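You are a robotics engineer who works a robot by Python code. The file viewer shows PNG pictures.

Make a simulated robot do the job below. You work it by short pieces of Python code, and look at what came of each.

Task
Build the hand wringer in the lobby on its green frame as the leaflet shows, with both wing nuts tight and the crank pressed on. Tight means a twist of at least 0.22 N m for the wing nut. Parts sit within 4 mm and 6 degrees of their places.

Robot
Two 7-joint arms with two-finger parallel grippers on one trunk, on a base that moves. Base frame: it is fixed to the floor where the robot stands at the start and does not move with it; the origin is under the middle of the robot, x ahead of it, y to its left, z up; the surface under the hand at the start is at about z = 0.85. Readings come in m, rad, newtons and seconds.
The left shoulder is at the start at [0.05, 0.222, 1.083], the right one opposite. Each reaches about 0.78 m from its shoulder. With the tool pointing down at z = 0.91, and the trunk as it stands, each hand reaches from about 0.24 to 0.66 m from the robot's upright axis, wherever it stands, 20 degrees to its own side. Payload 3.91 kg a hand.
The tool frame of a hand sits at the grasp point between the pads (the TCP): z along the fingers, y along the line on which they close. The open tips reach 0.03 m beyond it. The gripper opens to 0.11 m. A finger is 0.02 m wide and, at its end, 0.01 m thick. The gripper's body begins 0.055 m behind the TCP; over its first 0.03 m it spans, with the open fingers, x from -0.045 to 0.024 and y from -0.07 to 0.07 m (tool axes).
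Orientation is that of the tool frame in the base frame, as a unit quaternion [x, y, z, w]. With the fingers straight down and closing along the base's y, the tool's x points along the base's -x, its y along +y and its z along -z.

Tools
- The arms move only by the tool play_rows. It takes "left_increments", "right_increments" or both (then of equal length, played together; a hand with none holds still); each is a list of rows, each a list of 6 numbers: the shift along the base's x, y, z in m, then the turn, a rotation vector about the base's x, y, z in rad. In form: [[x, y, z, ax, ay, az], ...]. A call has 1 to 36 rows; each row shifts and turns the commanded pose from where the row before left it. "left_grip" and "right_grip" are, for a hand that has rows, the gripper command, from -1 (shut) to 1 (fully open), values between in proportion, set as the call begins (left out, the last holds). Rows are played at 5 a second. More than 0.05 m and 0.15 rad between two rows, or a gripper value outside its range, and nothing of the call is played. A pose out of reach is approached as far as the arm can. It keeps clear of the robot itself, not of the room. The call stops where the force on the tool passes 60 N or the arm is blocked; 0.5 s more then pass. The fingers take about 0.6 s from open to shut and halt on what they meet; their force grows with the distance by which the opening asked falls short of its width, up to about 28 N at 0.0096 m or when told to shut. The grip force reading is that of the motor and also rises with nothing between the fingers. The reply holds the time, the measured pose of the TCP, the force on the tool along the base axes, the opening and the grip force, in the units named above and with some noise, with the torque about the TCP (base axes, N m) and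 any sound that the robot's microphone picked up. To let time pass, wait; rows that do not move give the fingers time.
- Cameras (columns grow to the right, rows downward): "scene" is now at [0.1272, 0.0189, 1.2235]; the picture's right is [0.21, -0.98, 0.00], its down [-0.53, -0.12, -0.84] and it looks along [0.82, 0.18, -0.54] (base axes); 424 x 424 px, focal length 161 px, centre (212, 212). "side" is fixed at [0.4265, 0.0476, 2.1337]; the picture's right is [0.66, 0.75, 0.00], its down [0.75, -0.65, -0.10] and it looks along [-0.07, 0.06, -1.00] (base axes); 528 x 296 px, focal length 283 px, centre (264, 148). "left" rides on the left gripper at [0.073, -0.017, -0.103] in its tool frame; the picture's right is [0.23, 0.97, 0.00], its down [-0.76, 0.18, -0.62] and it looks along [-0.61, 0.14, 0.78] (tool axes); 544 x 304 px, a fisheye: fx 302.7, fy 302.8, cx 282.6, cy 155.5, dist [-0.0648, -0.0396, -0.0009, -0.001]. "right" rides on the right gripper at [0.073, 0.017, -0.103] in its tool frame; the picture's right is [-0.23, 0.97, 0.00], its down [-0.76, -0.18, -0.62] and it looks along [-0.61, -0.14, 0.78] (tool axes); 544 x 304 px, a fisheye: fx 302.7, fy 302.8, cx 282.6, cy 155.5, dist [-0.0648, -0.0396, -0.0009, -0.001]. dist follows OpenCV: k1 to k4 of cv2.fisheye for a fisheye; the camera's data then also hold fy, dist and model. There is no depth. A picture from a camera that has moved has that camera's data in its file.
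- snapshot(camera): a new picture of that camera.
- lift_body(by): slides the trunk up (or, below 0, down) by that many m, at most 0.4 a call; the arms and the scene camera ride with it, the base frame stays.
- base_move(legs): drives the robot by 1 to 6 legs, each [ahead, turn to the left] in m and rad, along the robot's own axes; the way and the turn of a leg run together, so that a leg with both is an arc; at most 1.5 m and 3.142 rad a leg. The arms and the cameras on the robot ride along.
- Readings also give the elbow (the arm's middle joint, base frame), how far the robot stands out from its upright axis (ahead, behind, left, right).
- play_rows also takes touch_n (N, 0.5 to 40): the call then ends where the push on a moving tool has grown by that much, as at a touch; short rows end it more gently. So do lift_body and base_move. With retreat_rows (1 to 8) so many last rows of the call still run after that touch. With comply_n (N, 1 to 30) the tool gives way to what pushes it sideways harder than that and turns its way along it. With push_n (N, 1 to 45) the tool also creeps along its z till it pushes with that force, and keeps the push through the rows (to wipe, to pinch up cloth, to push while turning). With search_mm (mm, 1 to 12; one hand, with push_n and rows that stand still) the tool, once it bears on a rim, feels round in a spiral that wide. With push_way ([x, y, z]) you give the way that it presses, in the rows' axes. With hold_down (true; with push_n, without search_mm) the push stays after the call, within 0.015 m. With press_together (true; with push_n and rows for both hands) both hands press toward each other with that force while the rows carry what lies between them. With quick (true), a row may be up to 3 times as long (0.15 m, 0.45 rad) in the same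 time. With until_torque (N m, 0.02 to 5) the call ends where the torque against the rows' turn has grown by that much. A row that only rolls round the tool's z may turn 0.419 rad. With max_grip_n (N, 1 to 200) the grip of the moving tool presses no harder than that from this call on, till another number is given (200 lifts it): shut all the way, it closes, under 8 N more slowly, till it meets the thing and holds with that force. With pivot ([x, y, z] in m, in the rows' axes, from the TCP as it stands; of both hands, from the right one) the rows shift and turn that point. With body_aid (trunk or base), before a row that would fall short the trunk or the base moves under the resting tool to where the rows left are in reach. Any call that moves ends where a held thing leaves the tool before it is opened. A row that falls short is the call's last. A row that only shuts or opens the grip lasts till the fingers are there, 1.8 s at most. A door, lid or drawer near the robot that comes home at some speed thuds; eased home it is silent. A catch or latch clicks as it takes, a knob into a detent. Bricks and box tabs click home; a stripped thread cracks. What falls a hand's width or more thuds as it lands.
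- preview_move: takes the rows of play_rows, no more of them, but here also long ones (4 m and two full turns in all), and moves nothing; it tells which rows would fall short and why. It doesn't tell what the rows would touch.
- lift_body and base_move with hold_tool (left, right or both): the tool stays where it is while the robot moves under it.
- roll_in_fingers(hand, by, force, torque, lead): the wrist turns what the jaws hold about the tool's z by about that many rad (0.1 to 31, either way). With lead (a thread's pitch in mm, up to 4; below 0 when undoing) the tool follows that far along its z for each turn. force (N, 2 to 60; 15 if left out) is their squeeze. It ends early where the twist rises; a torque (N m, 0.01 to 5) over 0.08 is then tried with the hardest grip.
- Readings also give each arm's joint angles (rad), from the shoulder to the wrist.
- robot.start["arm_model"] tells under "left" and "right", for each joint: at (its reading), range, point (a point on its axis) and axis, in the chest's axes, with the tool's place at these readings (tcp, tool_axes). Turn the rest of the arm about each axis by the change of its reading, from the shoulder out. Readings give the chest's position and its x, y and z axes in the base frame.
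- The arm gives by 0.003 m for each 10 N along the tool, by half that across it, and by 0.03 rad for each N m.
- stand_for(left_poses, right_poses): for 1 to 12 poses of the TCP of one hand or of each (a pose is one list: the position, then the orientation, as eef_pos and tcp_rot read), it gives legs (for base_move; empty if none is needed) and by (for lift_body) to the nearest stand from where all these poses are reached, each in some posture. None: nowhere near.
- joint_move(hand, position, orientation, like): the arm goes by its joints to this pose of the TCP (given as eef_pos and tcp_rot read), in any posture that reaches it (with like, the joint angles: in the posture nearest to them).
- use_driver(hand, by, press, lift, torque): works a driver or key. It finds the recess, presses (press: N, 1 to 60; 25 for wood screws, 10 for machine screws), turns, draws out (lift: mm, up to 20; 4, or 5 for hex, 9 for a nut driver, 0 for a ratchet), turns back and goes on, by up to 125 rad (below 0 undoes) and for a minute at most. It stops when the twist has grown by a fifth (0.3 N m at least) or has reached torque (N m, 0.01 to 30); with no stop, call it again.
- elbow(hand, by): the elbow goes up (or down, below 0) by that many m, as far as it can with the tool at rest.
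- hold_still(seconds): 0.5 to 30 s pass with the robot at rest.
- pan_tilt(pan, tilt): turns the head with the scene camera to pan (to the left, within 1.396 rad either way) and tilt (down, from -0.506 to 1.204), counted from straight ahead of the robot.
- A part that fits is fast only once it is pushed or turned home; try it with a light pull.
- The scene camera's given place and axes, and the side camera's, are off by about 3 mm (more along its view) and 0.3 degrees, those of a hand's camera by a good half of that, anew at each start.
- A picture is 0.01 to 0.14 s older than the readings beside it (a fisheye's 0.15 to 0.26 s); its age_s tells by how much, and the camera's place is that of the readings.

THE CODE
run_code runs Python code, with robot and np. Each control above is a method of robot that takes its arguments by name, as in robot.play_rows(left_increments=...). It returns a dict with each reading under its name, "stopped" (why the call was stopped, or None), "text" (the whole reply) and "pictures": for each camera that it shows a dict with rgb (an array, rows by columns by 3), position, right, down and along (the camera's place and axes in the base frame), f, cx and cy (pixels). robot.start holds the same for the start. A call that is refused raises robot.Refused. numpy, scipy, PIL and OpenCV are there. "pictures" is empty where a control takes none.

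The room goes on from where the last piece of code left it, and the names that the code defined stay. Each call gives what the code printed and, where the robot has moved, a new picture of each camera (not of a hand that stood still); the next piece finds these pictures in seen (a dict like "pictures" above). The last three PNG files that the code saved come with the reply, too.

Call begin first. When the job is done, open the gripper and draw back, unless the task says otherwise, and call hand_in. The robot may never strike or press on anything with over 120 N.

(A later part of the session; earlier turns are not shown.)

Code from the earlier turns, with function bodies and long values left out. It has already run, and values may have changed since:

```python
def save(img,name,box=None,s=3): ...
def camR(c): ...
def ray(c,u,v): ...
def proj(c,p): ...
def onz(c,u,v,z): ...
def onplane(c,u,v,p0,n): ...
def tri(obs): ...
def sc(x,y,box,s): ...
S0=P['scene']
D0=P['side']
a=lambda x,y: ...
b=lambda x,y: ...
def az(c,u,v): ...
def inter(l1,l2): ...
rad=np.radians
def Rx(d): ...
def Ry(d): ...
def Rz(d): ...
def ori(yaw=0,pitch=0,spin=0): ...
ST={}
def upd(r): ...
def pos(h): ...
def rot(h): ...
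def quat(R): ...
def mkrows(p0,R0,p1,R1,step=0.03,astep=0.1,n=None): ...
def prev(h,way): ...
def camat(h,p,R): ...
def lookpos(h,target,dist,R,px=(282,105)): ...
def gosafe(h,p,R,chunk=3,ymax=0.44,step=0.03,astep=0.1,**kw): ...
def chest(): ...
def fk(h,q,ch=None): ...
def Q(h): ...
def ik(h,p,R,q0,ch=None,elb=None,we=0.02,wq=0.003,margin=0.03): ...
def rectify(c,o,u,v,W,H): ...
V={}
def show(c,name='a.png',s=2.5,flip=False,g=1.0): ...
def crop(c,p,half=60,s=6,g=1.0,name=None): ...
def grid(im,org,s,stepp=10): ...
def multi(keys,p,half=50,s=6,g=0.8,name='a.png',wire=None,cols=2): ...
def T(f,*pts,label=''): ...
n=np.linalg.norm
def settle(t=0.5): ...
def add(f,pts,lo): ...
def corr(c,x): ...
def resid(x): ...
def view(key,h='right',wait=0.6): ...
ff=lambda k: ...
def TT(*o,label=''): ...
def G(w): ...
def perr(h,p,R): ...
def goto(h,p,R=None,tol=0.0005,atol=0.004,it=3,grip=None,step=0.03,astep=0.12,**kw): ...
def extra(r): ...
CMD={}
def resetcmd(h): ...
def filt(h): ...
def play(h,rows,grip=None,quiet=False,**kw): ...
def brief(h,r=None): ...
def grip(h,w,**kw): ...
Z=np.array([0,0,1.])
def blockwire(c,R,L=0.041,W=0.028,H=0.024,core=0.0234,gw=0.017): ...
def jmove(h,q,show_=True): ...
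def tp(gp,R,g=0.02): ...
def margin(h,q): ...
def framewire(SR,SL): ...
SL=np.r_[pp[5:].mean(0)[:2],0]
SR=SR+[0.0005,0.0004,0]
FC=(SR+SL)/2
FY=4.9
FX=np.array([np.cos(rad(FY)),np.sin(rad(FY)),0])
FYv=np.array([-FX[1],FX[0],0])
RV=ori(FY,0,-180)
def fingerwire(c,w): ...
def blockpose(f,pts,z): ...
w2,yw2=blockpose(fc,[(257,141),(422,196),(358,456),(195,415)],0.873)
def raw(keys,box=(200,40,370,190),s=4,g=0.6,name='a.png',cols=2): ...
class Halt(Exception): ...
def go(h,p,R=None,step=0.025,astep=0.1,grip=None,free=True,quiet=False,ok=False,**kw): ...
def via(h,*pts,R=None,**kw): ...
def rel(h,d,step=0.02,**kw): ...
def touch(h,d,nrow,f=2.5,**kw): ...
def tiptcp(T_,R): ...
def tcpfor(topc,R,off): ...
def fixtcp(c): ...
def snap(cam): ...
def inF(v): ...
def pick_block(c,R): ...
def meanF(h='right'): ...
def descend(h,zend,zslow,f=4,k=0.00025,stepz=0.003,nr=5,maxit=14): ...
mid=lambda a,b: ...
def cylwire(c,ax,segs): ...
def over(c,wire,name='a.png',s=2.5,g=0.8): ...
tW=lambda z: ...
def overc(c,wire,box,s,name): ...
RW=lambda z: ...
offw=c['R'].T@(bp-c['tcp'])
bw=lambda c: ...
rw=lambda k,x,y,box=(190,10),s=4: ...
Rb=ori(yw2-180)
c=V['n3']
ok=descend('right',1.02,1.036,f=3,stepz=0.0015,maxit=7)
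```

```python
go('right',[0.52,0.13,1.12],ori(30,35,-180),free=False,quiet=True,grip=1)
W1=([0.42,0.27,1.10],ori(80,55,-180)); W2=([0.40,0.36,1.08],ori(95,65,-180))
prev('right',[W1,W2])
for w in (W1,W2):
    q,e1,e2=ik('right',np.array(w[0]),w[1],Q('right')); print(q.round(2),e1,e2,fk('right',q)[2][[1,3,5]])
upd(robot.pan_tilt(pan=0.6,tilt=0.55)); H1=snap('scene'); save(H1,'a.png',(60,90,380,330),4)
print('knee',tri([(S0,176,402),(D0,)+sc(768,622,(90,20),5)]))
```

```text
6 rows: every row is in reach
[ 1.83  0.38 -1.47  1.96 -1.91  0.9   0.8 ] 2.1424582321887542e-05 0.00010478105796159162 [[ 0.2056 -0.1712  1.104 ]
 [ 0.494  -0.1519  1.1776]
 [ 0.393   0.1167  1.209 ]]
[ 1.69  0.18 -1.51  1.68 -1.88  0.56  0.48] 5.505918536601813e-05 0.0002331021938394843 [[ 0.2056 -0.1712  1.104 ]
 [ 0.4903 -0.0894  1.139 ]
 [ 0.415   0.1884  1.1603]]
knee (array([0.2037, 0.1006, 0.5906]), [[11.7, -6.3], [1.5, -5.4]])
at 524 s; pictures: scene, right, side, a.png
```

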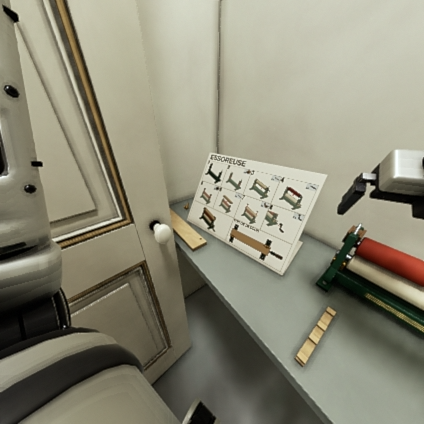

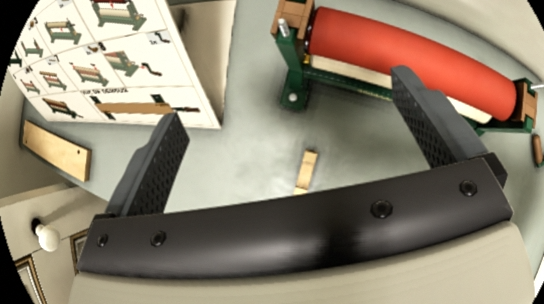

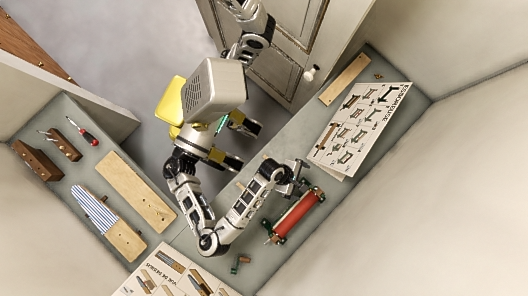

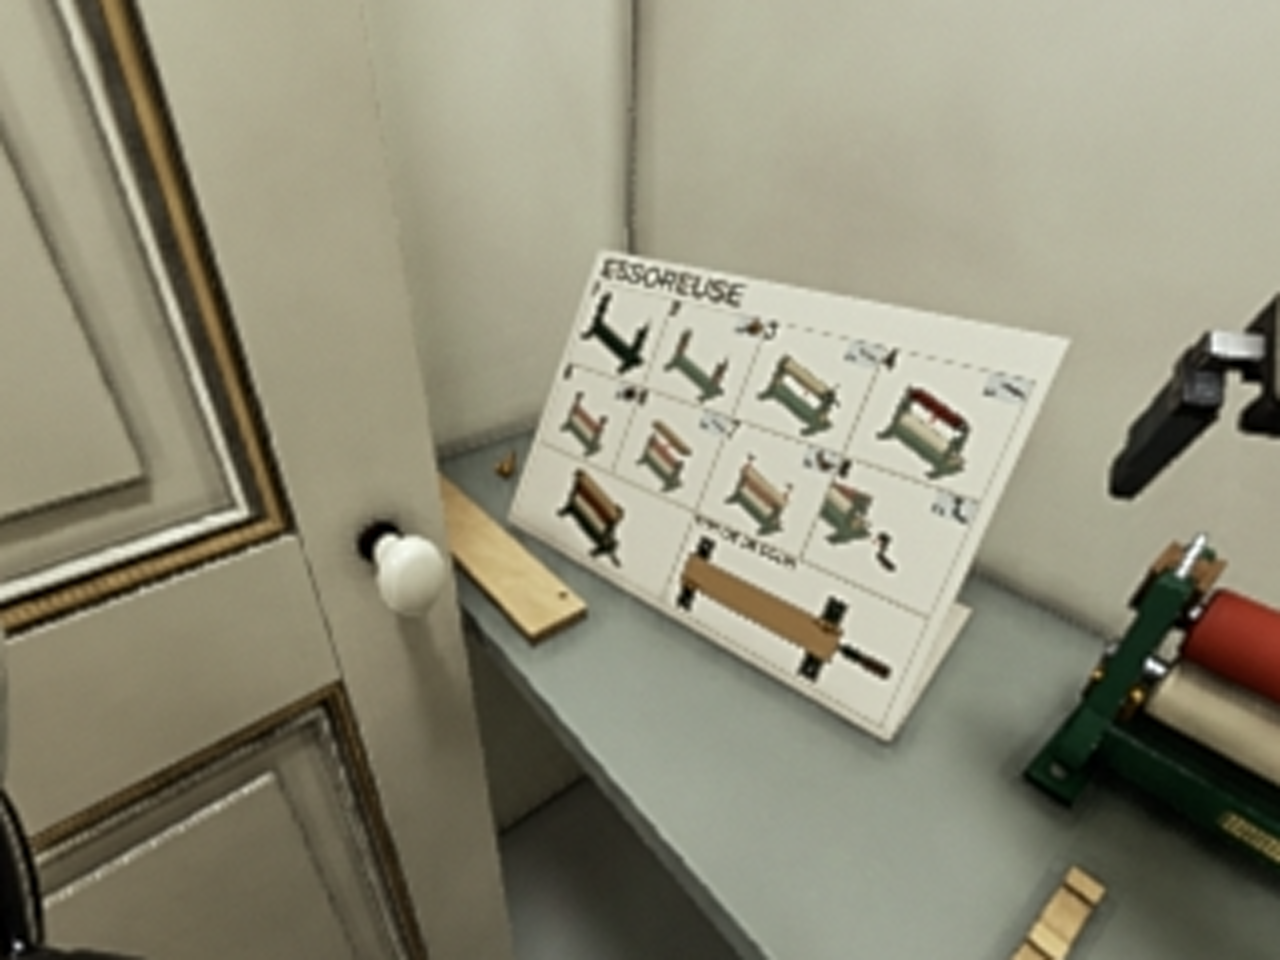

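```python
go('right',*W1); view('N1')
go('right',[0.40,0.37,1.09],ori(95,78,-180)); view('N2')
go('right',[0.45,0.40,1.14],ori(100,72,-180)); view('N3')
show(V['N1'],'a.png',g=.8);show(V['N2'],'b.png',g=.8);show(V['N3'],'c.png',g=.8)
```

```text
r t 527.1 p [0.4219 0.2713 1.0997] dcmd [ 1.4  1.  -0.2] z [ 0.145  0.807 -0.573] y [ 0.984 -0.176  0.002] F [1.0, -0.2, 0.3] T [-0.02, -0.01, 0.01] w 0.1096 0.1 elb [0.493, -0.1507, 1.178] 
r t 529.7 p [0.4015 0.3701 1.0916] dcmd [1.2 0.1 1.3] z [-0.087  0.973 -0.212] y [0.996 0.09  0.001] F [0.3, 0.1, 0.3] T [0.0, 0.02, 0.01] w 0.1096 0.1 elb [0.4933, -0.0926, 1.1043] 
r t 532.0 p [0.4519 0.3982 1.1405] dcmd [ 1.5 -1.4  0.4] z [-0.164  0.936 -0.311] y [0.985 0.174 0.003] F [-0.3, 0.0, -0.5] T [0.03, 0.06, -0.02] w 0.1096 0.1 elb [0.4801, -0.0645, 1.1534]
at 533 s; pictures: scene, right, side, a.png, b.png, c.png
```

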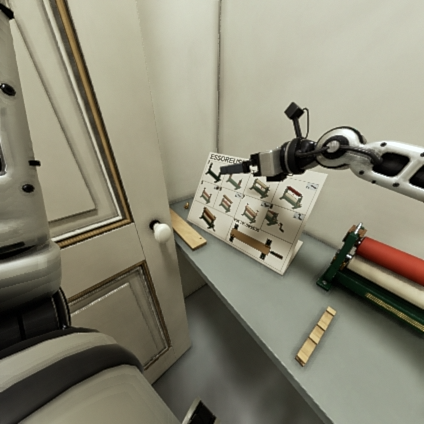

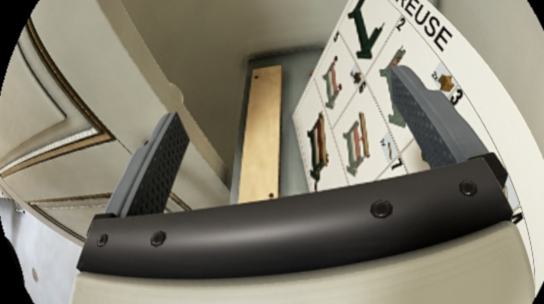

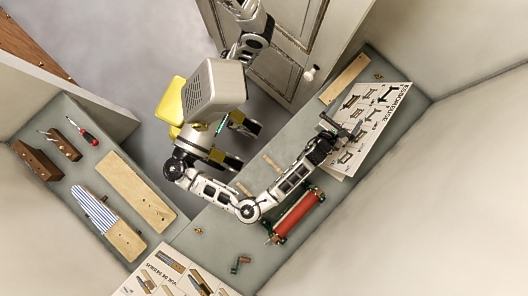

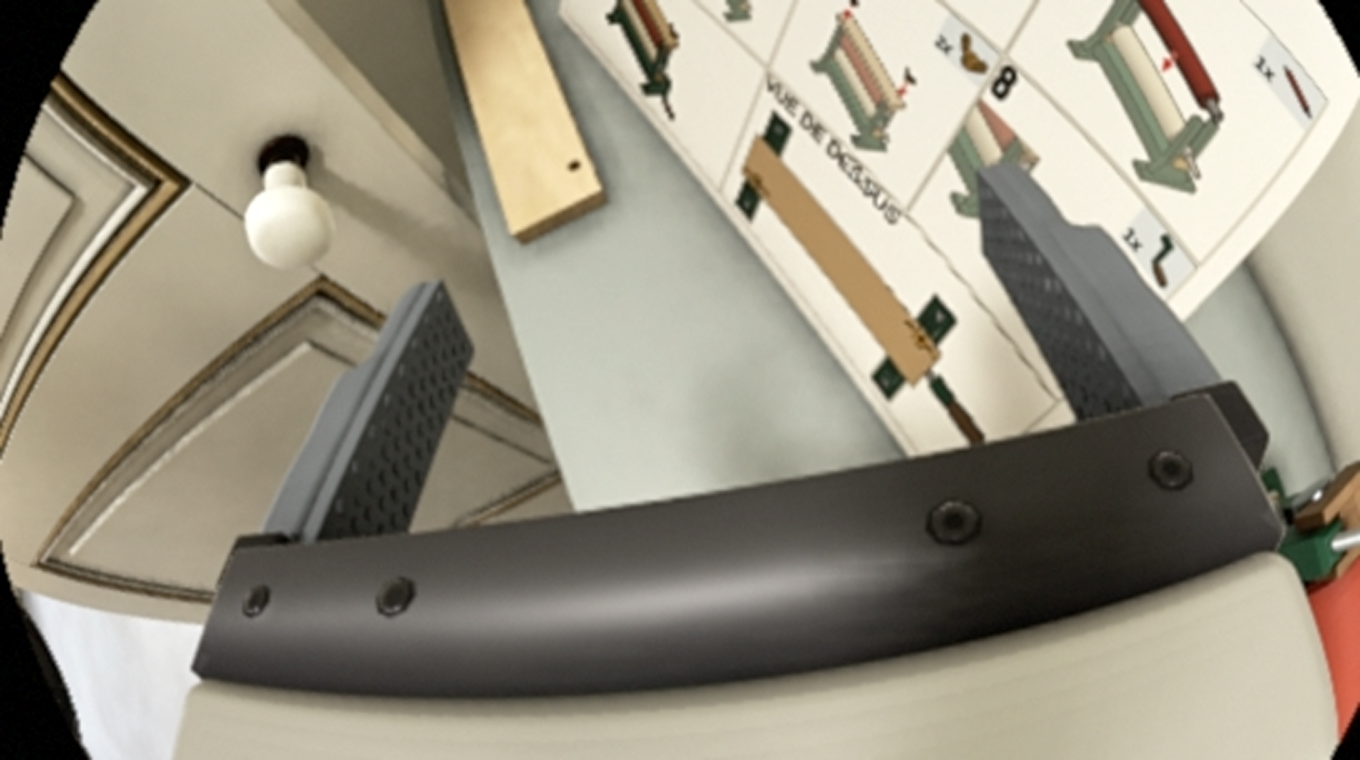

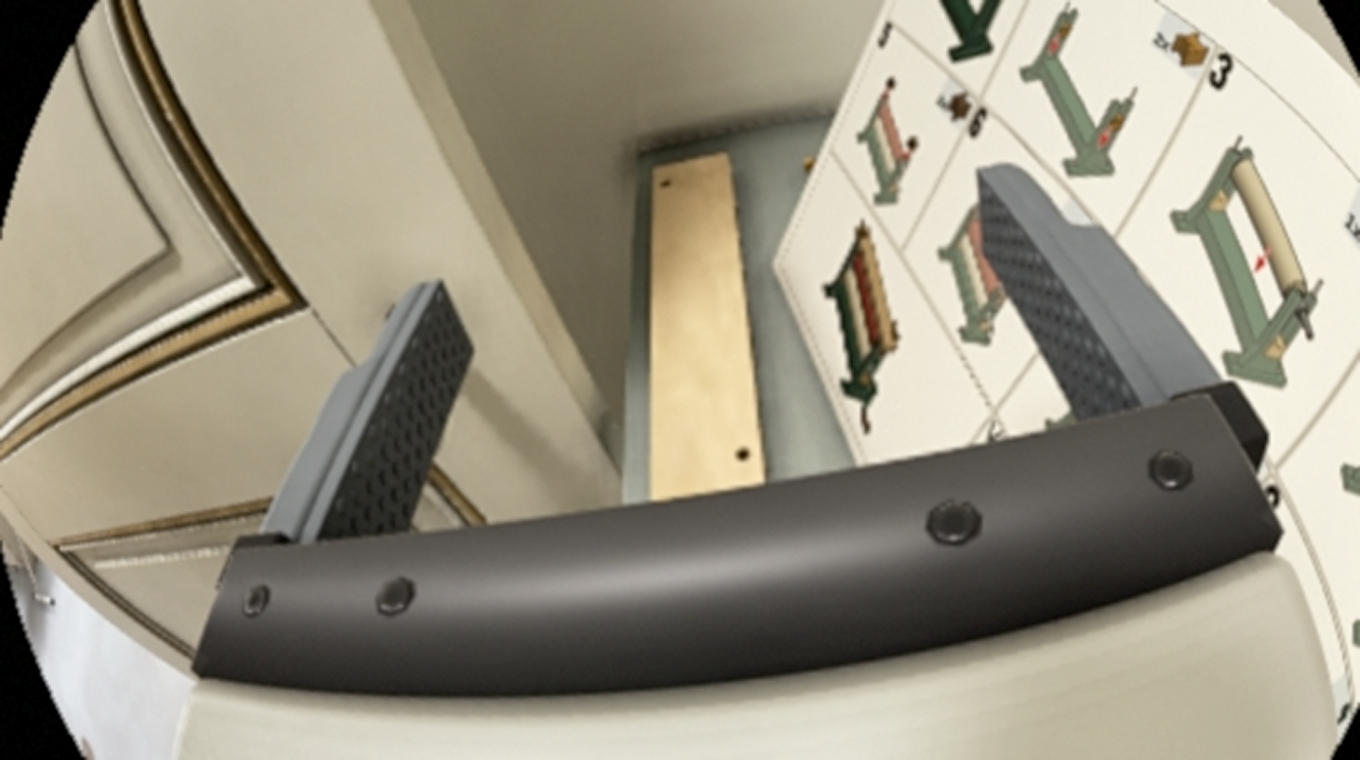

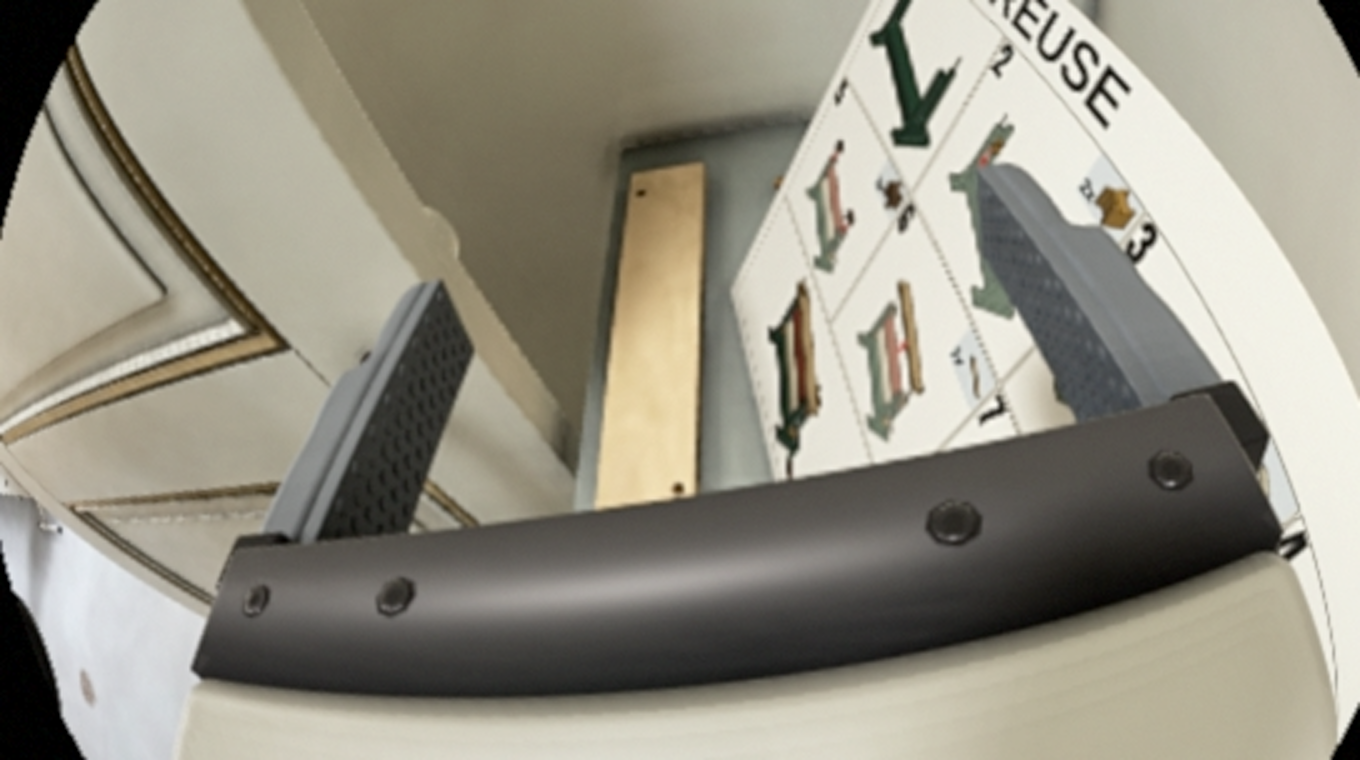

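```python
hN=TT(('N1',574,165),('N2',743,454),('N3',678,488),label='near hole')
hF=TT(('N2',665,184),('N3',641,192),label='far hole')
for k,pts in {'N1':[(574,165),(513,232),(603,189)],'N2':[(743,454),(665,184),(653,168),(727,153)],'N3':[(678,488),(641,192),(631,172),(704,163)]}.items():
    print(k,[onz(*ff(k)(*p_),hN[2]).round(4).tolist() for p_ in pts])
print('bottom corner',onz(*ff('N1')(522,243),0.85),onz(*ff('N1')(606,204),0.85))
h1=lambda x,y:(H1,)+sc(x,y,(60,90),4)
def edge(obs):
    L=[az(*o) for o in obs]; A=np.zeros((2,2)); b_=np.zeros(2)
    for p_,d_ in L: M=np.eye(2)-np.outer(d_,d_); A+=M; b_+=M@p_
    x=np.linalg.solve(A,b_); return x,[round(float((x-p_)[0]*d_[1]-(x-p_)[1]*d_[0]),4) for p_,d_ in L]
print('door front edge',edge([ff('N2')(430,135),ff('N3')(300,115),ff('N1')(300,60),h1(400,250),h1(470,680)]))
print('door back edge',edge([ff('N2')(470,150),ff('N3')(350,110),ff('N1')(330,70),c0 if False else (D0,)+sc(790,50,(150,40),4)]))
print('knob',tri([ff('N1')(289,226),h1(411,574),(D0,)+sc(1093,280,(90,20),5)]))
print('knob rose',tri([ff('N1')(283,158),h1(380,545),(D0,)+sc(1130,238,(90,20),5)]))
print('leaflet BL',tri([ff('N2')(775,264),ff('N3')(731,293),ff('N1')(557,8),h1(507,522)]))
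print('leaflet TL',tri([h1(600,251),(D0,)+sc(1052,168,(150,40),4)]),'TR',tri([h1(1071,338),(D0,)+sc(812,548,(150,40),4)]))
print('nut',tri([h1(506,468),(D0,)+sc(912,147,(150,40),4)]))
print('left wall',onz(*ff('N2')(640,152),0.85),onz(*ff('N2')(830,115),0.85))
```

```text
near hole [0.3652 0.4973 0.869 ] [[-1.1, -0.2], [0.9, 0.6], [0.3, -0.0]]
far hole [0.3039 0.7437 0.8674] [[0.2, 0.1], [-0.2, -0.1]]
N1 [[0.3667, 0.4961, 0.869], [0.322, 0.4687, 0.869], [0.379, 0.4718, 0.869]]
N2 [[0.364, 0.4984, 0.869], [0.3041, 0.7419, 0.869], [0.2924, 0.7667, 0.869], [0.3504, 0.7701, 0.869]]
N3 [[0.3649, 0.4973, 0.869], [0.305, 0.7416, 0.869], [0.2924, 0.7672, 0.869], [0.3519, 0.7681, 0.869]]
bottom corner [0.32   0.4718 0.85  ] [0.3752 0.4743 0.85  ]
door front edge (array([0.2772, 0.5237]), [-0.0021, -0.0007, 0.0032, -0.0001, -0.0004])
door back edge (array([0.292 , 0.5272]), [0.001, -0.0052, 0.0106, -0.0067])
knob (array([0.2324, 0.4661, 0.9698]), [[-0.6, -0.2], [-0.3, 0.2], [0.2, 0.3]])
knob rose (array([0.2255, 0.5163, 0.9679]), [[-0.1, 1.5], [-0.3, -0.3], [0.4, 0.1]])
leaflet BL (array([0.3809, 0.6493, 0.8557]), [[-0.3, 0.6], [0.6, -1.7], [-0.1, 2.1], [0.1, -0.5]])
leaflet TL (array([0.5276, 0.6925, 1.1107]), [[-0.2, -0.1], [0.0, 0.2]]) TR (array([0.6382, 0.2865, 1.111 ]), [[0.3, 0.1], [0.1, -0.2]])
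nut (array([0.4262, 0.7471, 0.8595]), [[0.2, 0.0], [-0.0, -0.2]])
left wall [0.2699 0.8248 0.85  ] [0.4332 0.8365 0.85  ]
at 533 s; pictures: none, as the robot has not moved
```

```python
go('right',[0.44,0.20,1.14],ori(70,45,-180),free=False,quiet=True)
go('right',[0.45,0.12,1.0],ori(20,-10,-180),free=False,quiet=True)
go('right',[0.42,0.12,0.98],ori(22,-32,-180)); view('B1')
go('right',[0.43,-0.02,0.98],ori(0,-32,-180)); view('B2')
show(V['B1'],'a.png',g=.8);show(V['B2'],'b.png',g=.8); D1=snap('side'); save(D1,'c.png',(130,50,310,200),6)
```

```text
r t 539.6 p [0.4219 0.1178 0.9801] dcmd [ 1.5 -1.8  0.1] z [-0.489 -0.197 -0.85 ] y [ 0.375 -0.927 -0.001] F [-0.3, 0.0, -0.1] T [-0.01, -0.01, -0.02] w 0.1096 0.0 elb [0.4782, -0.1238, 1.2166] 
r t 542.3 p [ 0.4311 -0.0213  0.9796] dcmd [ 0.9 -1.  -0.3] z [-0.529  0.007 -0.849] y [-0.005 -1.    -0.005] F [0.1, 0.5, 0.4] T [0.01, 0.02, -0.04] w 0.1096 0.0 elb [0.4567, -0.2907, 1.2169]
at 543 s; pictures: scene, right, side, a.png, b.png, c.png
```

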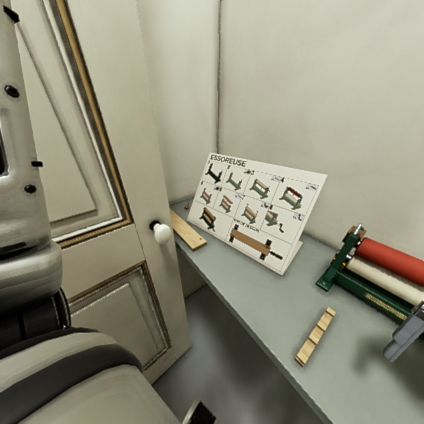

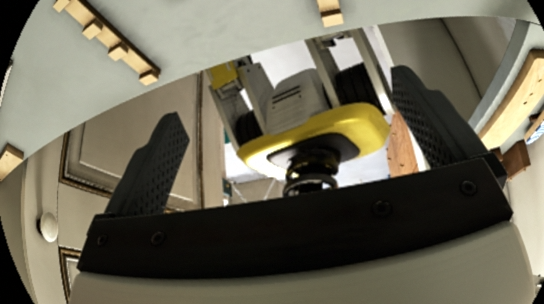

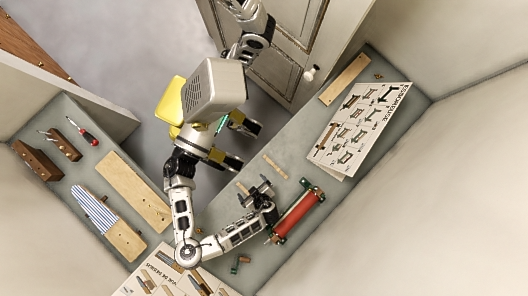

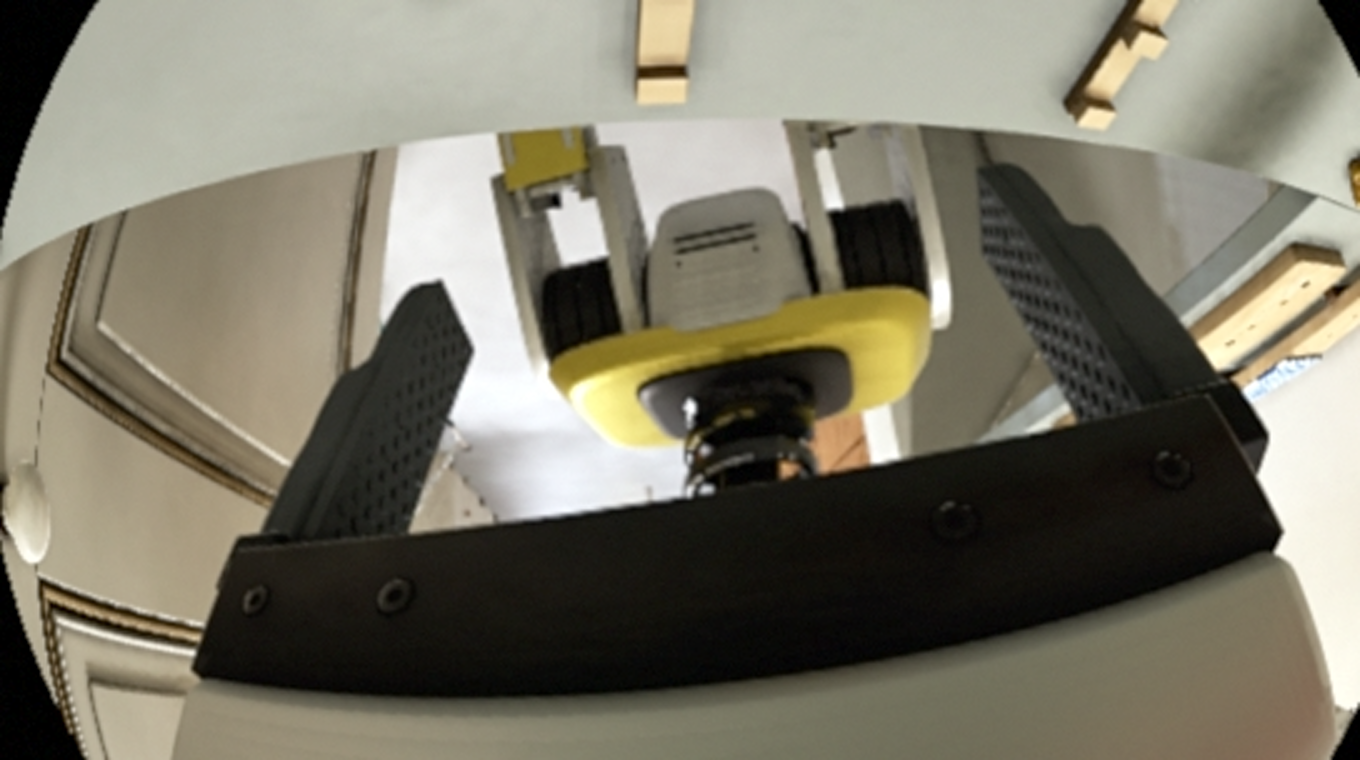

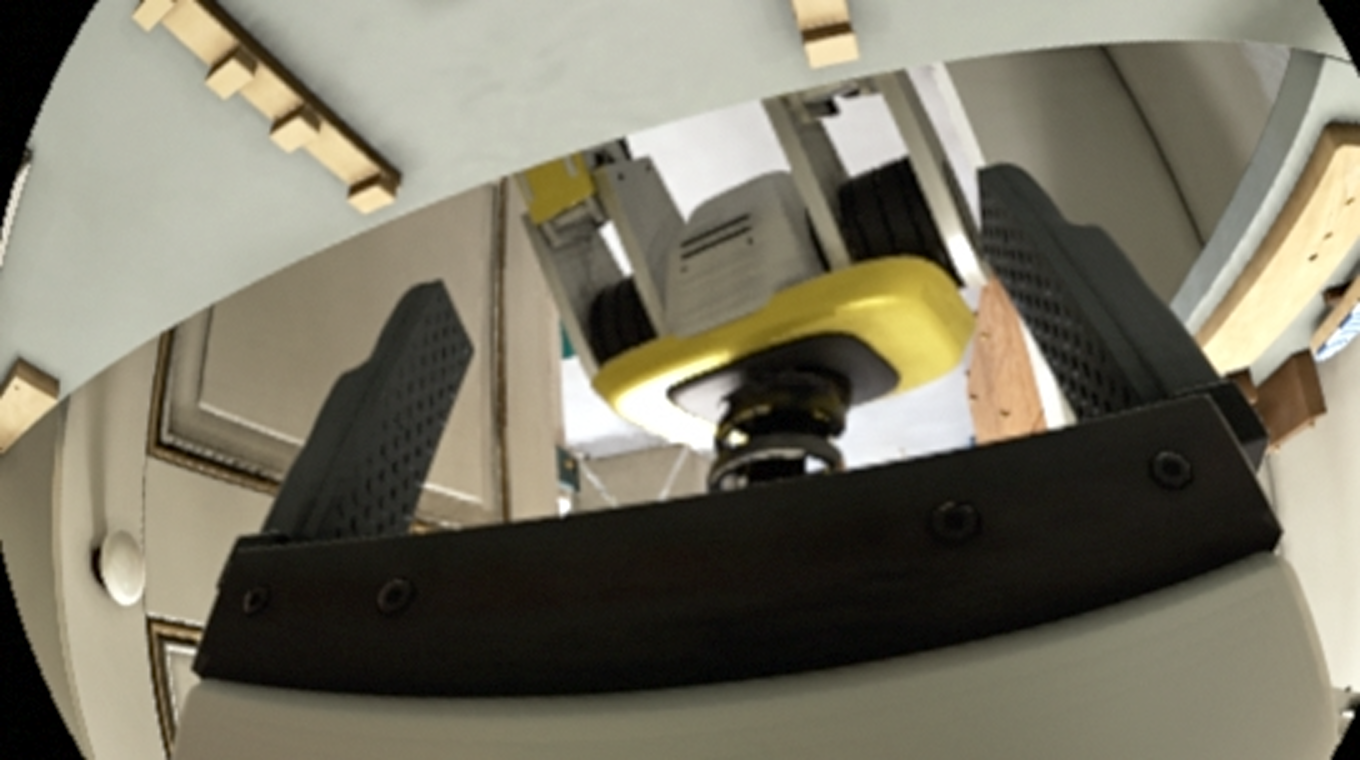

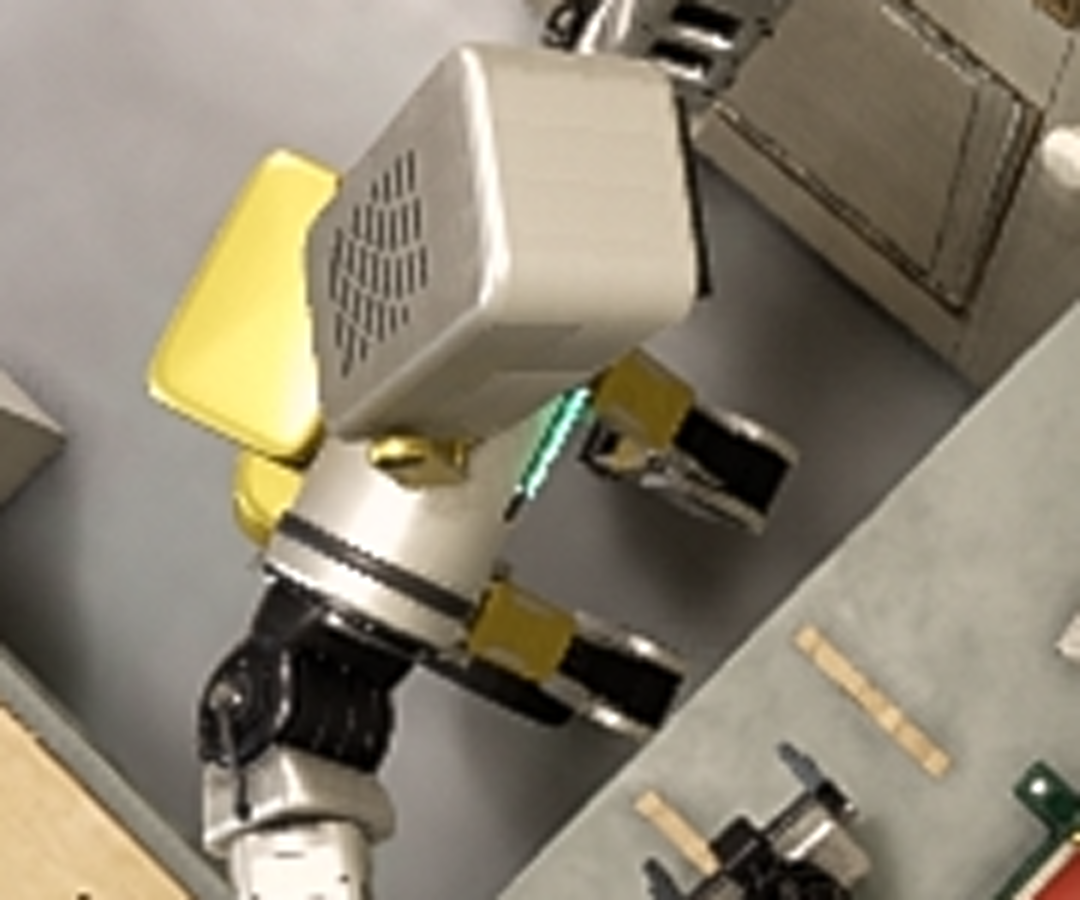

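```python
def loc(p):
    x,y,th=ST['robot x, y, heading']; return Rz(np.degrees(th)).T@(np.array(p)-[x,y,0])
d1=lambda x,y:(D1,)+sc(x,y,(130,50),6)
for nme,o in dict(vent=[ff('B1')(757,248),ff('B2')(751,241)],notchR=[ff('B1')(783,302),ff('B2')(772,298)],pelL=[ff('B1')(550,371),ff('B2')(593,384)],pelR=[ff('B1')(931,310),ff('B2')(978,320)],hipR=[ff('B1')(950,320),ff('B2')(990,285)],thighL=[ff('B1')(491,177),ff('B2')(520,215)],yelL=[ff('B1')(508,190),ff('B2')(532,224)],
   kneeR=[ff('wg')(470,85),d1(650,742)],ykneeR=[ff('wg')(437,132),d1(545,682)]).items():
    p_,e=tri(o); print(nme,loc(p_),e)
for z in (0.3,0.4,0.5):
    print(z,[loc(onz(*d1(*x),z)).round(3).tolist() for x in[(650,742),(686,672),(765,535),(798,455)]])
print('wheel',[loc(onz(*d1(*x),0.1)).round(3).tolist() for x in[(570,722),(420,660)]])
print('pack',[loc(onz(*d1(*x),1.1)).round(3).tolist() for x in[(148,385),(280,148)]],'pelv',loc(onz(*d1(235,510),0.75)))
```

```text
vent [ 0.0031 -0.0284  0.7577] [[-0.0, -0.1], [0.0, 0.1]]
notchR [ 0.0097 -0.0397  0.8081] [[0.0, 0.6], [-0.1, -0.6]]
pelL [-0.0177  0.1407  0.809 ] [[-0.1, -1.0], [0.2, 0.9]]
pelR [-0.0717 -0.1515  0.8183] [[2.6, 9.1], [-4.2, -9.7]]
hipR [-0.0912 -0.1674  0.8048] [[0.1, 1.3], [-0.4, -1.5]]
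thighL [0.0384 0.1652 0.6579] [[-0.0, -0.4], [0.1, 0.3]]
yelL [0.0394 0.149  0.6765] [[-0.0, -0.6], [0.2, 0.6]]
kneeR [ 0.2175 -0.1089  0.7658] [[24.9, 31.1], [3.6, -7.9]]
ykneeR [ 0.082  -0.1211  0.5397] [[10.9, 11.1], [1.9, -5.1]]
0.3 [[0.179, -0.166, 0.3], [0.179, -0.081, 0.3], [0.189, 0.09, 0.3], [0.183, 0.185, 0.3]]
0.4 [[0.187, -0.162, 0.4], [0.188, -0.083, 0.4], [0.197, 0.08, 0.4], [0.191, 0.169, 0.4]]
0.5 [[0.196, -0.159, 0.5], [0.197, -0.084, 0.5], [0.206, 0.069, 0.5], [0.199, 0.153, 0.5]]
wheel [[0.065, -0.193, 0.1], [-0.13, -0.207, 0.1]]
pack [[-0.131, -0.081, 1.1], [-0.128, 0.089, 1.1]] pelv [-0.1746 -0.1326  0.75  ]
at 543 s; pictures: none, as the robot has not moved
```

```python
def sdbox(Pn,c,R,h):
    q=np.abs((Pn-c)@R)-h; return np.linalg.norm(np.maximum(q,0),axis=1)+np.minimum(q.max(1),0)
def sdseg(Pn,a,b,r):
    a=np.array(a);b=np.array(b); t=np.clip((Pn-a)@(b-a)/((b-a)@(b-a)),0,1); return np.linalg.norm(Pn-a-t[:,None]*(b-a),axis=1)-r
dA=np.degrees(np.arctan2(0.524-0.416,0.277+0.4945)); Rd=Rz(dA)
LBL=np.array([0.381,0.649,0.853]); LU=np.array([0.110,-0.405,0]); LV_=np.array([0.147,0.041,0.258]); Rl=np.array([LU/n(LU),LV_/n(LV_),np.cross(LU,LV_)/n(np.cross(LU,LV_))]).T
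JB=np.array([0.353,-0.478,0.853]); JU=np.array([0.403,0.119,0]); JV=np.array([0.042,-0.144,0.258]); Rj=np.array([JU/n(JU),JV/n(JV),np.cross(JU,JV)/n(np.cross(JU,JV))]).T
OBST={'door':lambda X:sdbox(X,np.array([0.277,0.524,1.0])+Rd@[-0.4,0.02,0],Rd,np.array([0.4,0.02,1.05])),
'knob':lambda X:sdseg(X,[0.232,0.466,0.97],[0.211,0.622,0.97],0.027),
'leaflet':lambda X:sdbox(X,LBL+LU/2+LV_/2,Rl,np.array([n(LU)/2,n(LV_)/2,0.003])),
'leaflet2':lambda X:sdbox(X,JB+JU/2+JV/2,Rj,np.array([n(JU)/2,n(JV)/2,0.003])),
'wallL':lambda X:-(X-[0.27,0.823,0])@FYv,'wallB':lambda X:-(X-[0.7488,0.0693,0])@FX,
'frame':lambda X:sdbox(X,FC+0.95*Z,Rz(FY),np.array([0.03,0.15,0.095])),
'table':lambda X:sdbox(X,np.array([0.3335,0.0,0.825])+0.21*FX+0.05*FYv,Rz(FY),np.array([0.21,0.8,0.025]))}
def boxpts(lo,hi,k=(3,7,3)):
    return np.array(np.meshgrid(*[np.linspace(lo[i],hi[i],k[i]) for i in range(3)])).reshape(3,-1).T
def handpts(h,w=0.05):
    sg=1 if h=='right' else -1
    return np.vstack([boxpts([-0.026,-0.07,-0.115],[0.026,0.07,-0.055],(3,9,4)),boxpts([-0.046,-0.025,-0.115],[-0.026,0.025,-0.055],(2,3,3)),
      boxpts([0.06,sg*0.017-0.018,-0.135],[0.1,sg*0.017+0.018,-0.095],(3,3,3)),boxpts([-0.01,w/2,-0.055],[0.01,w/2+0.018,0.0],(2,2,3)),boxpts([-0.01,-w/2-0.018,-0.055],[0.01,-w/2,0.0],(2,2,3))])
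def clear(h,q,ch=None,w=0.05,extra_=None,skip=(),hand=True):
    p_,R_,pts,axs=fk(h,q,ch); S=[];r=[];nm=[]
    def cap(a,b,rr,name,k=8):
        for t in np.linspace(0,1,k): S.append(a+(b-a)*t); r.append(rr); nm.append(name)
    cap(pts[1],pts[3],0.058,'upper'); cap(pts[3],pts[3],0.068,'elbow',1); cap(pts[3],pts[5],0.048,'fore'); cap(pts[5],pts[5],0.056,'wrist',1); cap(pts[5],p_-0.13*R_[:,2],0.042,'neck',3)
    HP=handpts(h,w)
    if extra_ is not None: HP=np.vstack([HP,extra_])
    if hand:
        for x in HP@R_.T+p_: S.append(x); r.append(0); nm.append('hand')
    S=np.array(S); r=np.array(r); out=[]
    for k,f_ in OBST.items():
        if k in skip: continue
        d=f_(S)-r; i=d.argmin(); out.append((round(float(d[i]),3),k,nm[i]))
    return sorted(out)
NUT2=np.array([0.4262,0.7471,0.85]); BARC=np.array([0.3355,0.620,0.85])
def swivel_scan(h,p_,R_,ch,q0,**kw):
    res=[]
    for e in [(0.7,0.3,1.15),(0.6,0.35,1.3),(0.5,0.35,1.45),(0.4,0.4,1.5)]:
        q,e1,e2=ik(h,np.array(p_),R_,q0,ch=ch,elb=np.array(e),we=0.015); m=margin(h,q)
        print('    ',round(e1,4),fk(h,q,ch)[2][3].round(2),q.round(2),'lim',m.argmin()+1,m.min().round(2),clear(h,q,ch,**kw)[:3])
qs=np.array([1.7,0.4,-1.9,1.2,-1.3,1.4,1.0])
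for bx,by,hd,cz in [(0.10,0.19,88,1.15),(0.10,0.19,88,1.22)]:
    ch=(np.array([bx,by,cz]),Rz(hd)); print(bx,by,hd,cz,'left',clear('left',Q('left'),ch)[:2])
    for yw in (90,20,160):
        print('  nut',yw); swivel_scan('right',NUT2+0.034*Z,ori(yw-180),ch,qs,w=0.035,skip=('table',))
for bx,by,hd,cz in [(0.10,0.10,88,1.15)]:
    ch=(np.array([bx,by,cz]),Rz(hd))
    for sp in (-180,0):
        print('  bar',sp); swivel_scan('right',BARC+0.034*Z,ori(95.4+sp),ch,qs+np.array([0,0,0,0,0,0,-3*(sp==0)]),w=0.075,skip=('table',))
```

```text
0.1 0.19 88 1.15 left [(0.053, 'door', 'elbow'), (0.367, 'knob', 'upper')]
  nut 90
     0.0001 [0.5  0.48 1.14] [ 1.56  0.65 -1.85  1.02 -1.43  1.32  0.32] lim 6 0.68 [(-0.011, 'wallL', 'hand'), (0.012, 'leaflet', 'fore'), (0.149, 'door', 'fore')]
     0.0001 [0.49 0.48 1.16] [ 1.64  0.62 -2.01  1.02 -1.31  1.26  0.31] lim 3 0.55 [(-0.011, 'wallL', 'hand'), (0.016, 'leaflet', 'fore'), (0.145, 'door', 'upper')]
     0.0001 [0.48 0.48 1.17] [ 1.71  0.59 -2.18  1.02 -1.17  1.19  0.29] lim 3 0.39 [(-0.011, 'wallL', 'hand'), (0.02, 'leaflet', 'fore'), (0.139, 'door', 'upper')]
     0.0001 [0.48 0.48 1.18] [ 1.75  0.56 -2.28  1.02 -1.09  1.15  0.27] lim 3 0.29 [(-0.011, 'wallL', 'hand'), (0.022, 'leaflet', 'fore'), (0.135, 'door', 'upper')]
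  nut 20
     0.0001 [0.5  0.48 1.14] [ 1.57  0.64 -1.88  1.02 -1.41  1.31  1.54] lim 3 0.69 [(0.01, 'leaflet', 'hand'), (0.015, 'wallL', 'hand'), (0.149, 'door', 'fore')]
     0.0001 [0.49 0.48 1.16] [ 1.66  0.61 -2.07  1.02 -1.26  1.23  1.52] lim 3 0.49 [(0.01, 'leaflet', 'hand'), (0.015, 'wallL', 'hand'), (0.143, 'door', 'upper')]
     0.0001 [0.48 0.48 1.18] [ 1.74  0.57 -2.27  1.02 -1.1   1.16  1.49] lim 3 0.3 [(0.01, 'leaflet', 'hand'), (0.015, 'wallL', 'hand'), (0.136, 'door', 'upper')]
     0.0001 [0.47 0.49 1.19] [ 1.79  0.53 -2.39  1.02 -0.99  1.11  1.46] lim 3 0.18 [(0.01, 'leaflet', 'hand'), (0.015, 'wallL', 'hand'), (0.13, 'door', 'upper')]
  nut 160
     0.0001 [0.5  0.47 1.14] [ 1.55  0.65 -1.82  1.02 -1.45  1.33 -0.9 ] lim 6 0.67 [(0.01, 'leaflet', 'hand'), (0.015, 'wallL', 'hand'), (0.148, 'wallB', 'elbow')]
     0.0001 [0.49 0.48 1.15] [ 1.62  0.63 -1.97  1.02 -1.34  1.27 -0.91] lim 3 0.6 [(0.01, 'leaflet', 'hand'), (0.015, 'wallL', 'hand'), (0.146, 'door', 'upper')]
     0.0001 [0.49 0.48 1.17] [ 1.68  0.6  -2.11  1.02 -1.23  1.22 -0.92] lim 3 0.45 [(0.01, 'leaflet', 'hand'), (0.015, 'wallL', 'hand'), (0.142, 'door', 'upper')]
     0.0001 [0.48 0.48 1.18] [ 1.71  0.59 -2.2   1.02 -1.16  1.18 -0.94] lim 3 0.37 [(0.01, 'leaflet', 'hand'), (0.015, 'wallL', 'hand'), (0.139, 'door', 'upper')]
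0.1 0.19 88 1.22 left [(0.053, 'door', 'elbow'), (0.375, 'wallL', 'elbow')]
  nut 90
     0.0001 [0.48 0.48 1.17] [ 1.4   0.59 -1.81  0.9  -1.47  1.22  0.28] lim 3 0.75 [(-0.011, 'wallL', 'hand'), (0.02, 'leaflet', 'fore'), (0.138, 'door', 'upper')]
     0.0001 [0.48 0.49 1.18] [ 1.46  0.57 -1.96  0.9  -1.35  1.16  0.27] lim 3 0.6 [(-0.011, 'wallL', 'hand'), (0.023, 'leaflet', 'fore'), (0.134, 'door', 'upper')]
     0.0001 [0.47 0.49 1.2 ] [ 1.52  0.55 -2.11  0.9  -1.23  1.11  0.25] lim 3 0.46 [(-0.011, 'wallL', 'hand'), (0.026, 'leaflet', 'fore'), (0.129, 'door', 'upper')]
     0.0001 [0.47 0.49 1.2 ] [ 1.55  0.53 -2.2   0.9  -1.16  1.08  0.24] lim 3 0.37 [(-0.011, 'wallL', 'hand'), (0.028, 'leaflet', 'fore'), (0.126, 'door', 'upper')]
  nut 20
     0.0001 [0.48 0.48 1.17] [ 1.41  0.59 -1.83  0.9  -1.46  1.21  1.5 ] lim 3 0.73 [(0.01, 'leaflet', 'hand'), (0.015, 'wallL', 'hand'), (0.138, 'door', 'upper')]
     0.0001 [0.48 0.49 1.19] [ 1.48  0.56 -2.01  0.9  -1.31  1.15  1.48] lim 3 0.56 [(0.01, 'leaflet', 'hand'), (0.015, 'wallL', 'hand'), (0.133, 'door', 'upper')]
     0.0001 [0.47 0.49 1.2 ] [ 1.55  0.53 -2.18  0.9  -1.17  1.08  1.46] lim 3 0.39 [(0.01, 'leaflet', 'hand'), (0.015, 'wallL', 'hand'), (0.127, 'door', 'upper')]
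     0.0001 [0.46 0.5  1.21] [ 1.58  0.5  -2.29  0.9  -1.07  1.04  1.44] lim 3 0.28 [(0.01, 'leaflet', 'hand'), (0.015, 'wallL', 'hand'), (0.121, 'door', 'elbow')]
  nut 160
     0.0002 [0.48 0.48 1.17] [ 1.39  0.59 -1.8   0.9  -1.48  1.22 -0.94] lim 3 0.77 [(0.01, 'leaflet', 'hand'), (0.015, 'wallL', 'hand'), (0.138, 'door', 'upper')]
     0.0002 [0.48 0.48 1.18] [ 1.45  0.58 -1.93  0.9  -1.38  1.18 -0.95] lim 3 0.64 [(0.01, 'leaflet', 'hand'), (0.015, 'wallL', 'hand'), (0.135, 'door', 'upper')]
     0.0002 [0.47 0.49 1.19] [ 1.5   0.56 -2.05  0.9  -1.28  1.13 -0.96] lim 3 0.51 [(0.01, 'leaflet', 'hand'), (0.015, 'wallL', 'hand'), (0.131, 'door', 'upper')]
     0.0002 [0.47 0.49 1.2 ] [ 1.53  0.54 -2.13  0.9  -1.22  1.1  -0.97] lim 3 0.44 [(0.01, 'leaflet', 'hand'), (0.015, 'wallL', 'hand'), (0.129, 'door', 'upper')]
  bar -180
     0.0 [0.49 0.39 1.15] [ 1.59  0.63 -1.86  1.34 -1.49  1.3   0.57] lim 6 0.7 [(0.009, 'leaflet', 'hand'), (0.024, 'door', 'hand'), (0.026, 'knob', 'hand')]
     0.0 [0.48 0.39 1.17] [ 1.7   0.59 -2.05  1.34 -1.36  1.2   0.56] lim 3 0.51 [(0.009, 'leaflet', 'hand'), (0.024, 'door', 'hand'), (0.026, 'knob', 'hand')]
     0.0 [0.47 0.4  1.2 ] [ 1.81  0.53 -2.25  1.34 -1.21  1.09  0.52] lim 3 0.32 [(0.009, 'leaflet', 'hand'), (0.024, 'door', 'hand'), (0.026, 'knob', 'hand')]
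     0.0 [0.46 0.4  1.21] [ 1.86  0.49 -2.36  1.34 -1.11  1.03  0.49] lim 3 0.2 [(0.009, 'leaflet', 'hand'), (0.024, 'door', 'hand'), (0.026, 'knob', 'hand')]
  bar 0
     0.0 [0.49 0.39 1.15] [ 1.59  0.63 -1.86  1.34 -1.49  1.31 -2.57] lim 7 0.43 [(0.009, 'leaflet', 'hand'), (0.024, 'door', 'hand'), (0.026, 'knob', 'hand')]
     0.0 [0.48 0.39 1.17] [ 1.7   0.59 -2.05  1.34 -1.36  1.2  -2.59] lim 7 0.42 [(0.009, 'leaflet', 'hand'), (0.024, 'door', 'hand'), (0.026, 'knob', 'hand')]
     0.0 [0.47 0.4  1.2 ] [ 1.8   0.53 -2.24  1.34 -1.22  1.1  -2.62] lim 3 0.32 [(0.009, 'leaflet', 'hand'), (0.024, 'door', 'hand'), (0.026, 'knob', 'hand')]
     0.0 [0.46 0.4  1.21] [ 1.86  0.49 -2.35  1.34 -1.12  1.04 -2.65] lim 3 0.21 [(0.009, 'leaflet', 'hand'), (0.024, 'door', 'hand'), (0.026, 'knob', 'hand')]
at 543 s; pictures: none, as the robot has not moved
```

```python
c=V['N2']
for px in [(236,540),(1203,396),(195,675),(1280,540),(200,685),(1275,553)]:
    d=c['R'].T@ray(*ff('N2')(*px)); o=c['R'].T@(c['position']-c['tcp']); t=(0.024-o[0])/d[0]; print(px,(o+t*d).round(4))
ch0=(np.array([0.0735,0.0158,1.213]),Rz(22.6))
pc=ch0[0]*[1,1,0]+ch0[1]@[0.27,-0.33,0]+1.17*Z; Rc=ori(22.6+7-180)
qc,e1,e2=ik('right',pc,Rc,Q('right'),ch=ch0); print(pc,qc.round(2),e1,fk('right',qc,ch0)[2][3],margin('right',qc).min())
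for bx,by,hd in [(0.075,0.015,22),(0.075,0.015,40),(0.075,0.015,60),(0.075,0.015,75),(0.09,0.06,75),(0.10,0.10,75),(0.10,0.10,88),(0.10,0.19,88)]:
    ch=(np.array([bx,by,1.213]),Rz(hd)); print(hd,by,fk('right',qc,ch)[0].round(2),clear('right',qc,ch)[:2],clear('left',Q('left'),ch)[:1])
```

```text
(236, 540) [ 0.024  -0.0532 -0.0535]
(1203, 396) [ 0.024   0.0541 -0.0559]
(195, 675) [ 0.024  -0.051  -0.0742]
(1280, 540) [ 0.024   0.0538 -0.0744]
(200, 685) [ 0.024  -0.0493 -0.0754]
(1275, 553) [ 0.024   0.0526 -0.0754]
[ 0.4496 -0.1851  1.17  ] [ 2.5   1.48 -1.93  2.26 -1.13  1.95  0.73] 5.6449632448035546e-05 [ 0.3484 -0.4297  1.245 ] 0.05589595339700537
22 0.015 [ 0.45 -0.19  1.17] [(0.166, 'leaflet2', 'elbow'), (0.21, 'frame', 'hand')] [(0.133, 'door', 'elbow')]
40 0.015 [ 0.49 -0.06  1.17] [(0.145, 'frame', 'hand'), (0.168, 'wallB', 'hand')] [(0.122, 'door', 'elbow')]
60 0.015 [0.5  0.08 1.17] [(0.136, 'frame', 'hand'), (0.137, 'wallB', 'elbow')] [(0.142, 'door', 'elbow')]
75 0.015 [0.46 0.19 1.17] [(0.094, 'wallB', 'elbow'), (0.132, 'frame', 'elbow')] [(0.179, 'door', 'elbow')]
75 0.06 [0.48 0.24 1.17] [(0.075, 'wallB', 'elbow'), (0.132, 'frame', 'elbow')] [(0.136, 'door', 'elbow')]
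75 0.1 [0.49 0.28 1.17] [(0.062, 'wallB', 'elbow'), (0.116, 'leaflet', 'hand')] [(0.098, 'door', 'elbow')]
88 0.1 [0.44 0.36 1.17] [(0.053, 'wallB', 'elbow'), (0.11, 'leaflet', 'elbow')] [(0.142, 'door', 'elbow')]
88 0.19 [0.44 0.45 1.17] [(0.045, 'wallB', 'elbow'), (0.068, 'leaflet', 'elbow')] [(0.053, 'door', 'elbow')]
at 543 s; pictures: none, as the robot has not moved
```

```python
def handpts(h,w=0.05):
    sg=1 if h=='right' else -1
    return np.vstack([boxpts([-0.026,-0.057,-0.115],[0.026,0.057,-0.055],(3,9,4)),boxpts([-0.046,-0.025,-0.115],[-0.026,0.025,-0.055],(2,3,3)),
      boxpts([0.06,sg*0.017-0.018,-0.135],[0.1,sg*0.017+0.018,-0.095],(3,3,3)),boxpts([-0.01,w/2,-0.07],[0.01,w/2+0.016,0.008],(2,2,4)),boxpts([-0.01,-w/2-0.016,-0.07],[0.01,-w/2,0.008],(2,2,4)),
      boxpts([-0.01,-w/2-0.01,0.03],[0.01,w/2+0.01,0.03],(2,2,1))])
def cl(h='right',**kw): print('clear',clear(h,Q(h),w=ST[h+'_gripper_width'],**kw)[:3])
def base(legs,**kw):
    r=upd(robot.base_move(legs=legs,**kw)); extra(r); settle(); resetcmd('right'); resetcmd('left')
    x,y,th=ST['robot x, y, heading']; print('base',x,y,round(np.degrees(th),1),'chest',ST['chest position'],r['stopped']); brief('right'); cl(); cl('left')
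    if r['stopped']: raise Halt(r['stopped'])
def lift(by,**kw):
    r=upd(robot.lift_body(by=by,**kw)); extra(r); settle(); resetcmd('right'); resetcmd('left'); print(ST['chest position'],r['stopped'])
go('right',[0.47,-0.10,1.06],ori(20,0,-180),free=False,quiet=True,grip=G(0.07))
lift(0.105)
pc=np.array([0.0735,0.0158,0])+Rz(22.6)@[0.33,-0.30,0]+1.17*Z
go('right',pc,Rc); cl()
for bx,by,hd in [(0.075,0.015,50),(0.075,0.015,74),(0.10,0.10,74),(0.10,0.10,88)]:
    ch=(np.array([bx,by,chest()[0][2]]),Rz(hd)); print(hd,by,fk('right',Q('right'),ch)[0].round(2),clear('right',Q('right'),ch)[:2],clear('left',Q('left'),ch)[:1])
base([[0,rad(74)-ST['robot x, y, heading'][2]]])
```

```text
[0.0743, 0.0151, 1.2092] None
r t 548.3 p [ 0.4921 -0.134   1.1707] dcmd [-0.7  0.2  0.4] z [-0.003 -0.003 -1.   ] y [ 0.491 -0.871  0.001] F [0.5, -0.3, -0.2] T [0.02, 0.01, 0.02] w 0.0696 0.1 elb [0.386, -0.393, 1.3004] 
clear [(0.14, 'frame', 'hand'), (0.166, 'wallB', 'hand'), (0.221, 'leaflet2', 'elbow')]
50 0.015 [0.52 0.08 1.17] [(0.105, 'frame', 'hand'), (0.143, 'wallB', 'hand')] [(0.127, 'door', 'elbow')]
74 0.015 [0.45 0.25 1.17] [(0.1, 'wallB', 'elbow'), (0.143, 'frame', 'hand')] [(0.175, 'door', 'elbow')]
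74 0.1 [0.48 0.33 1.17] [(0.067, 'wallB', 'elbow'), (0.103, 'leaflet', 'hand')] [(0.095, 'door', 'elbow')]
88 0.1 [0.41 0.42 1.17] [(0.069, 'wallB', 'elbow'), (0.112, 'door', 'hand')] [(0.142, 'door', 'elbow')]
base 0.0718 0.0166 73.3 chest [0.0744, 0.0151, 1.2092] None
r t 551.7 p [0.4559 0.2451 1.1708] dcmd [0. 0. 0.] z [ 0.001 -0.002 -1.   ] y [ 0.985 -0.17   0.002] F [0.1, -0.3, -0.3] T [-0.01, -0.04, -0.01] w 0.0696 0.1 elb [0.5861, -0.0036, 1.3003] 
clear [(0.101, 'wallB', 'elbow'), (0.133, 'frame', 'hand'), (0.134, 'leaflet', 'hand')]
clear [(0.173, 'door', 'elbow'), (0.462, 'knob', 'upper'), (0.495, 'wallL', 'elbow')]
at 552 s; pictures: scene, right, left, side
```

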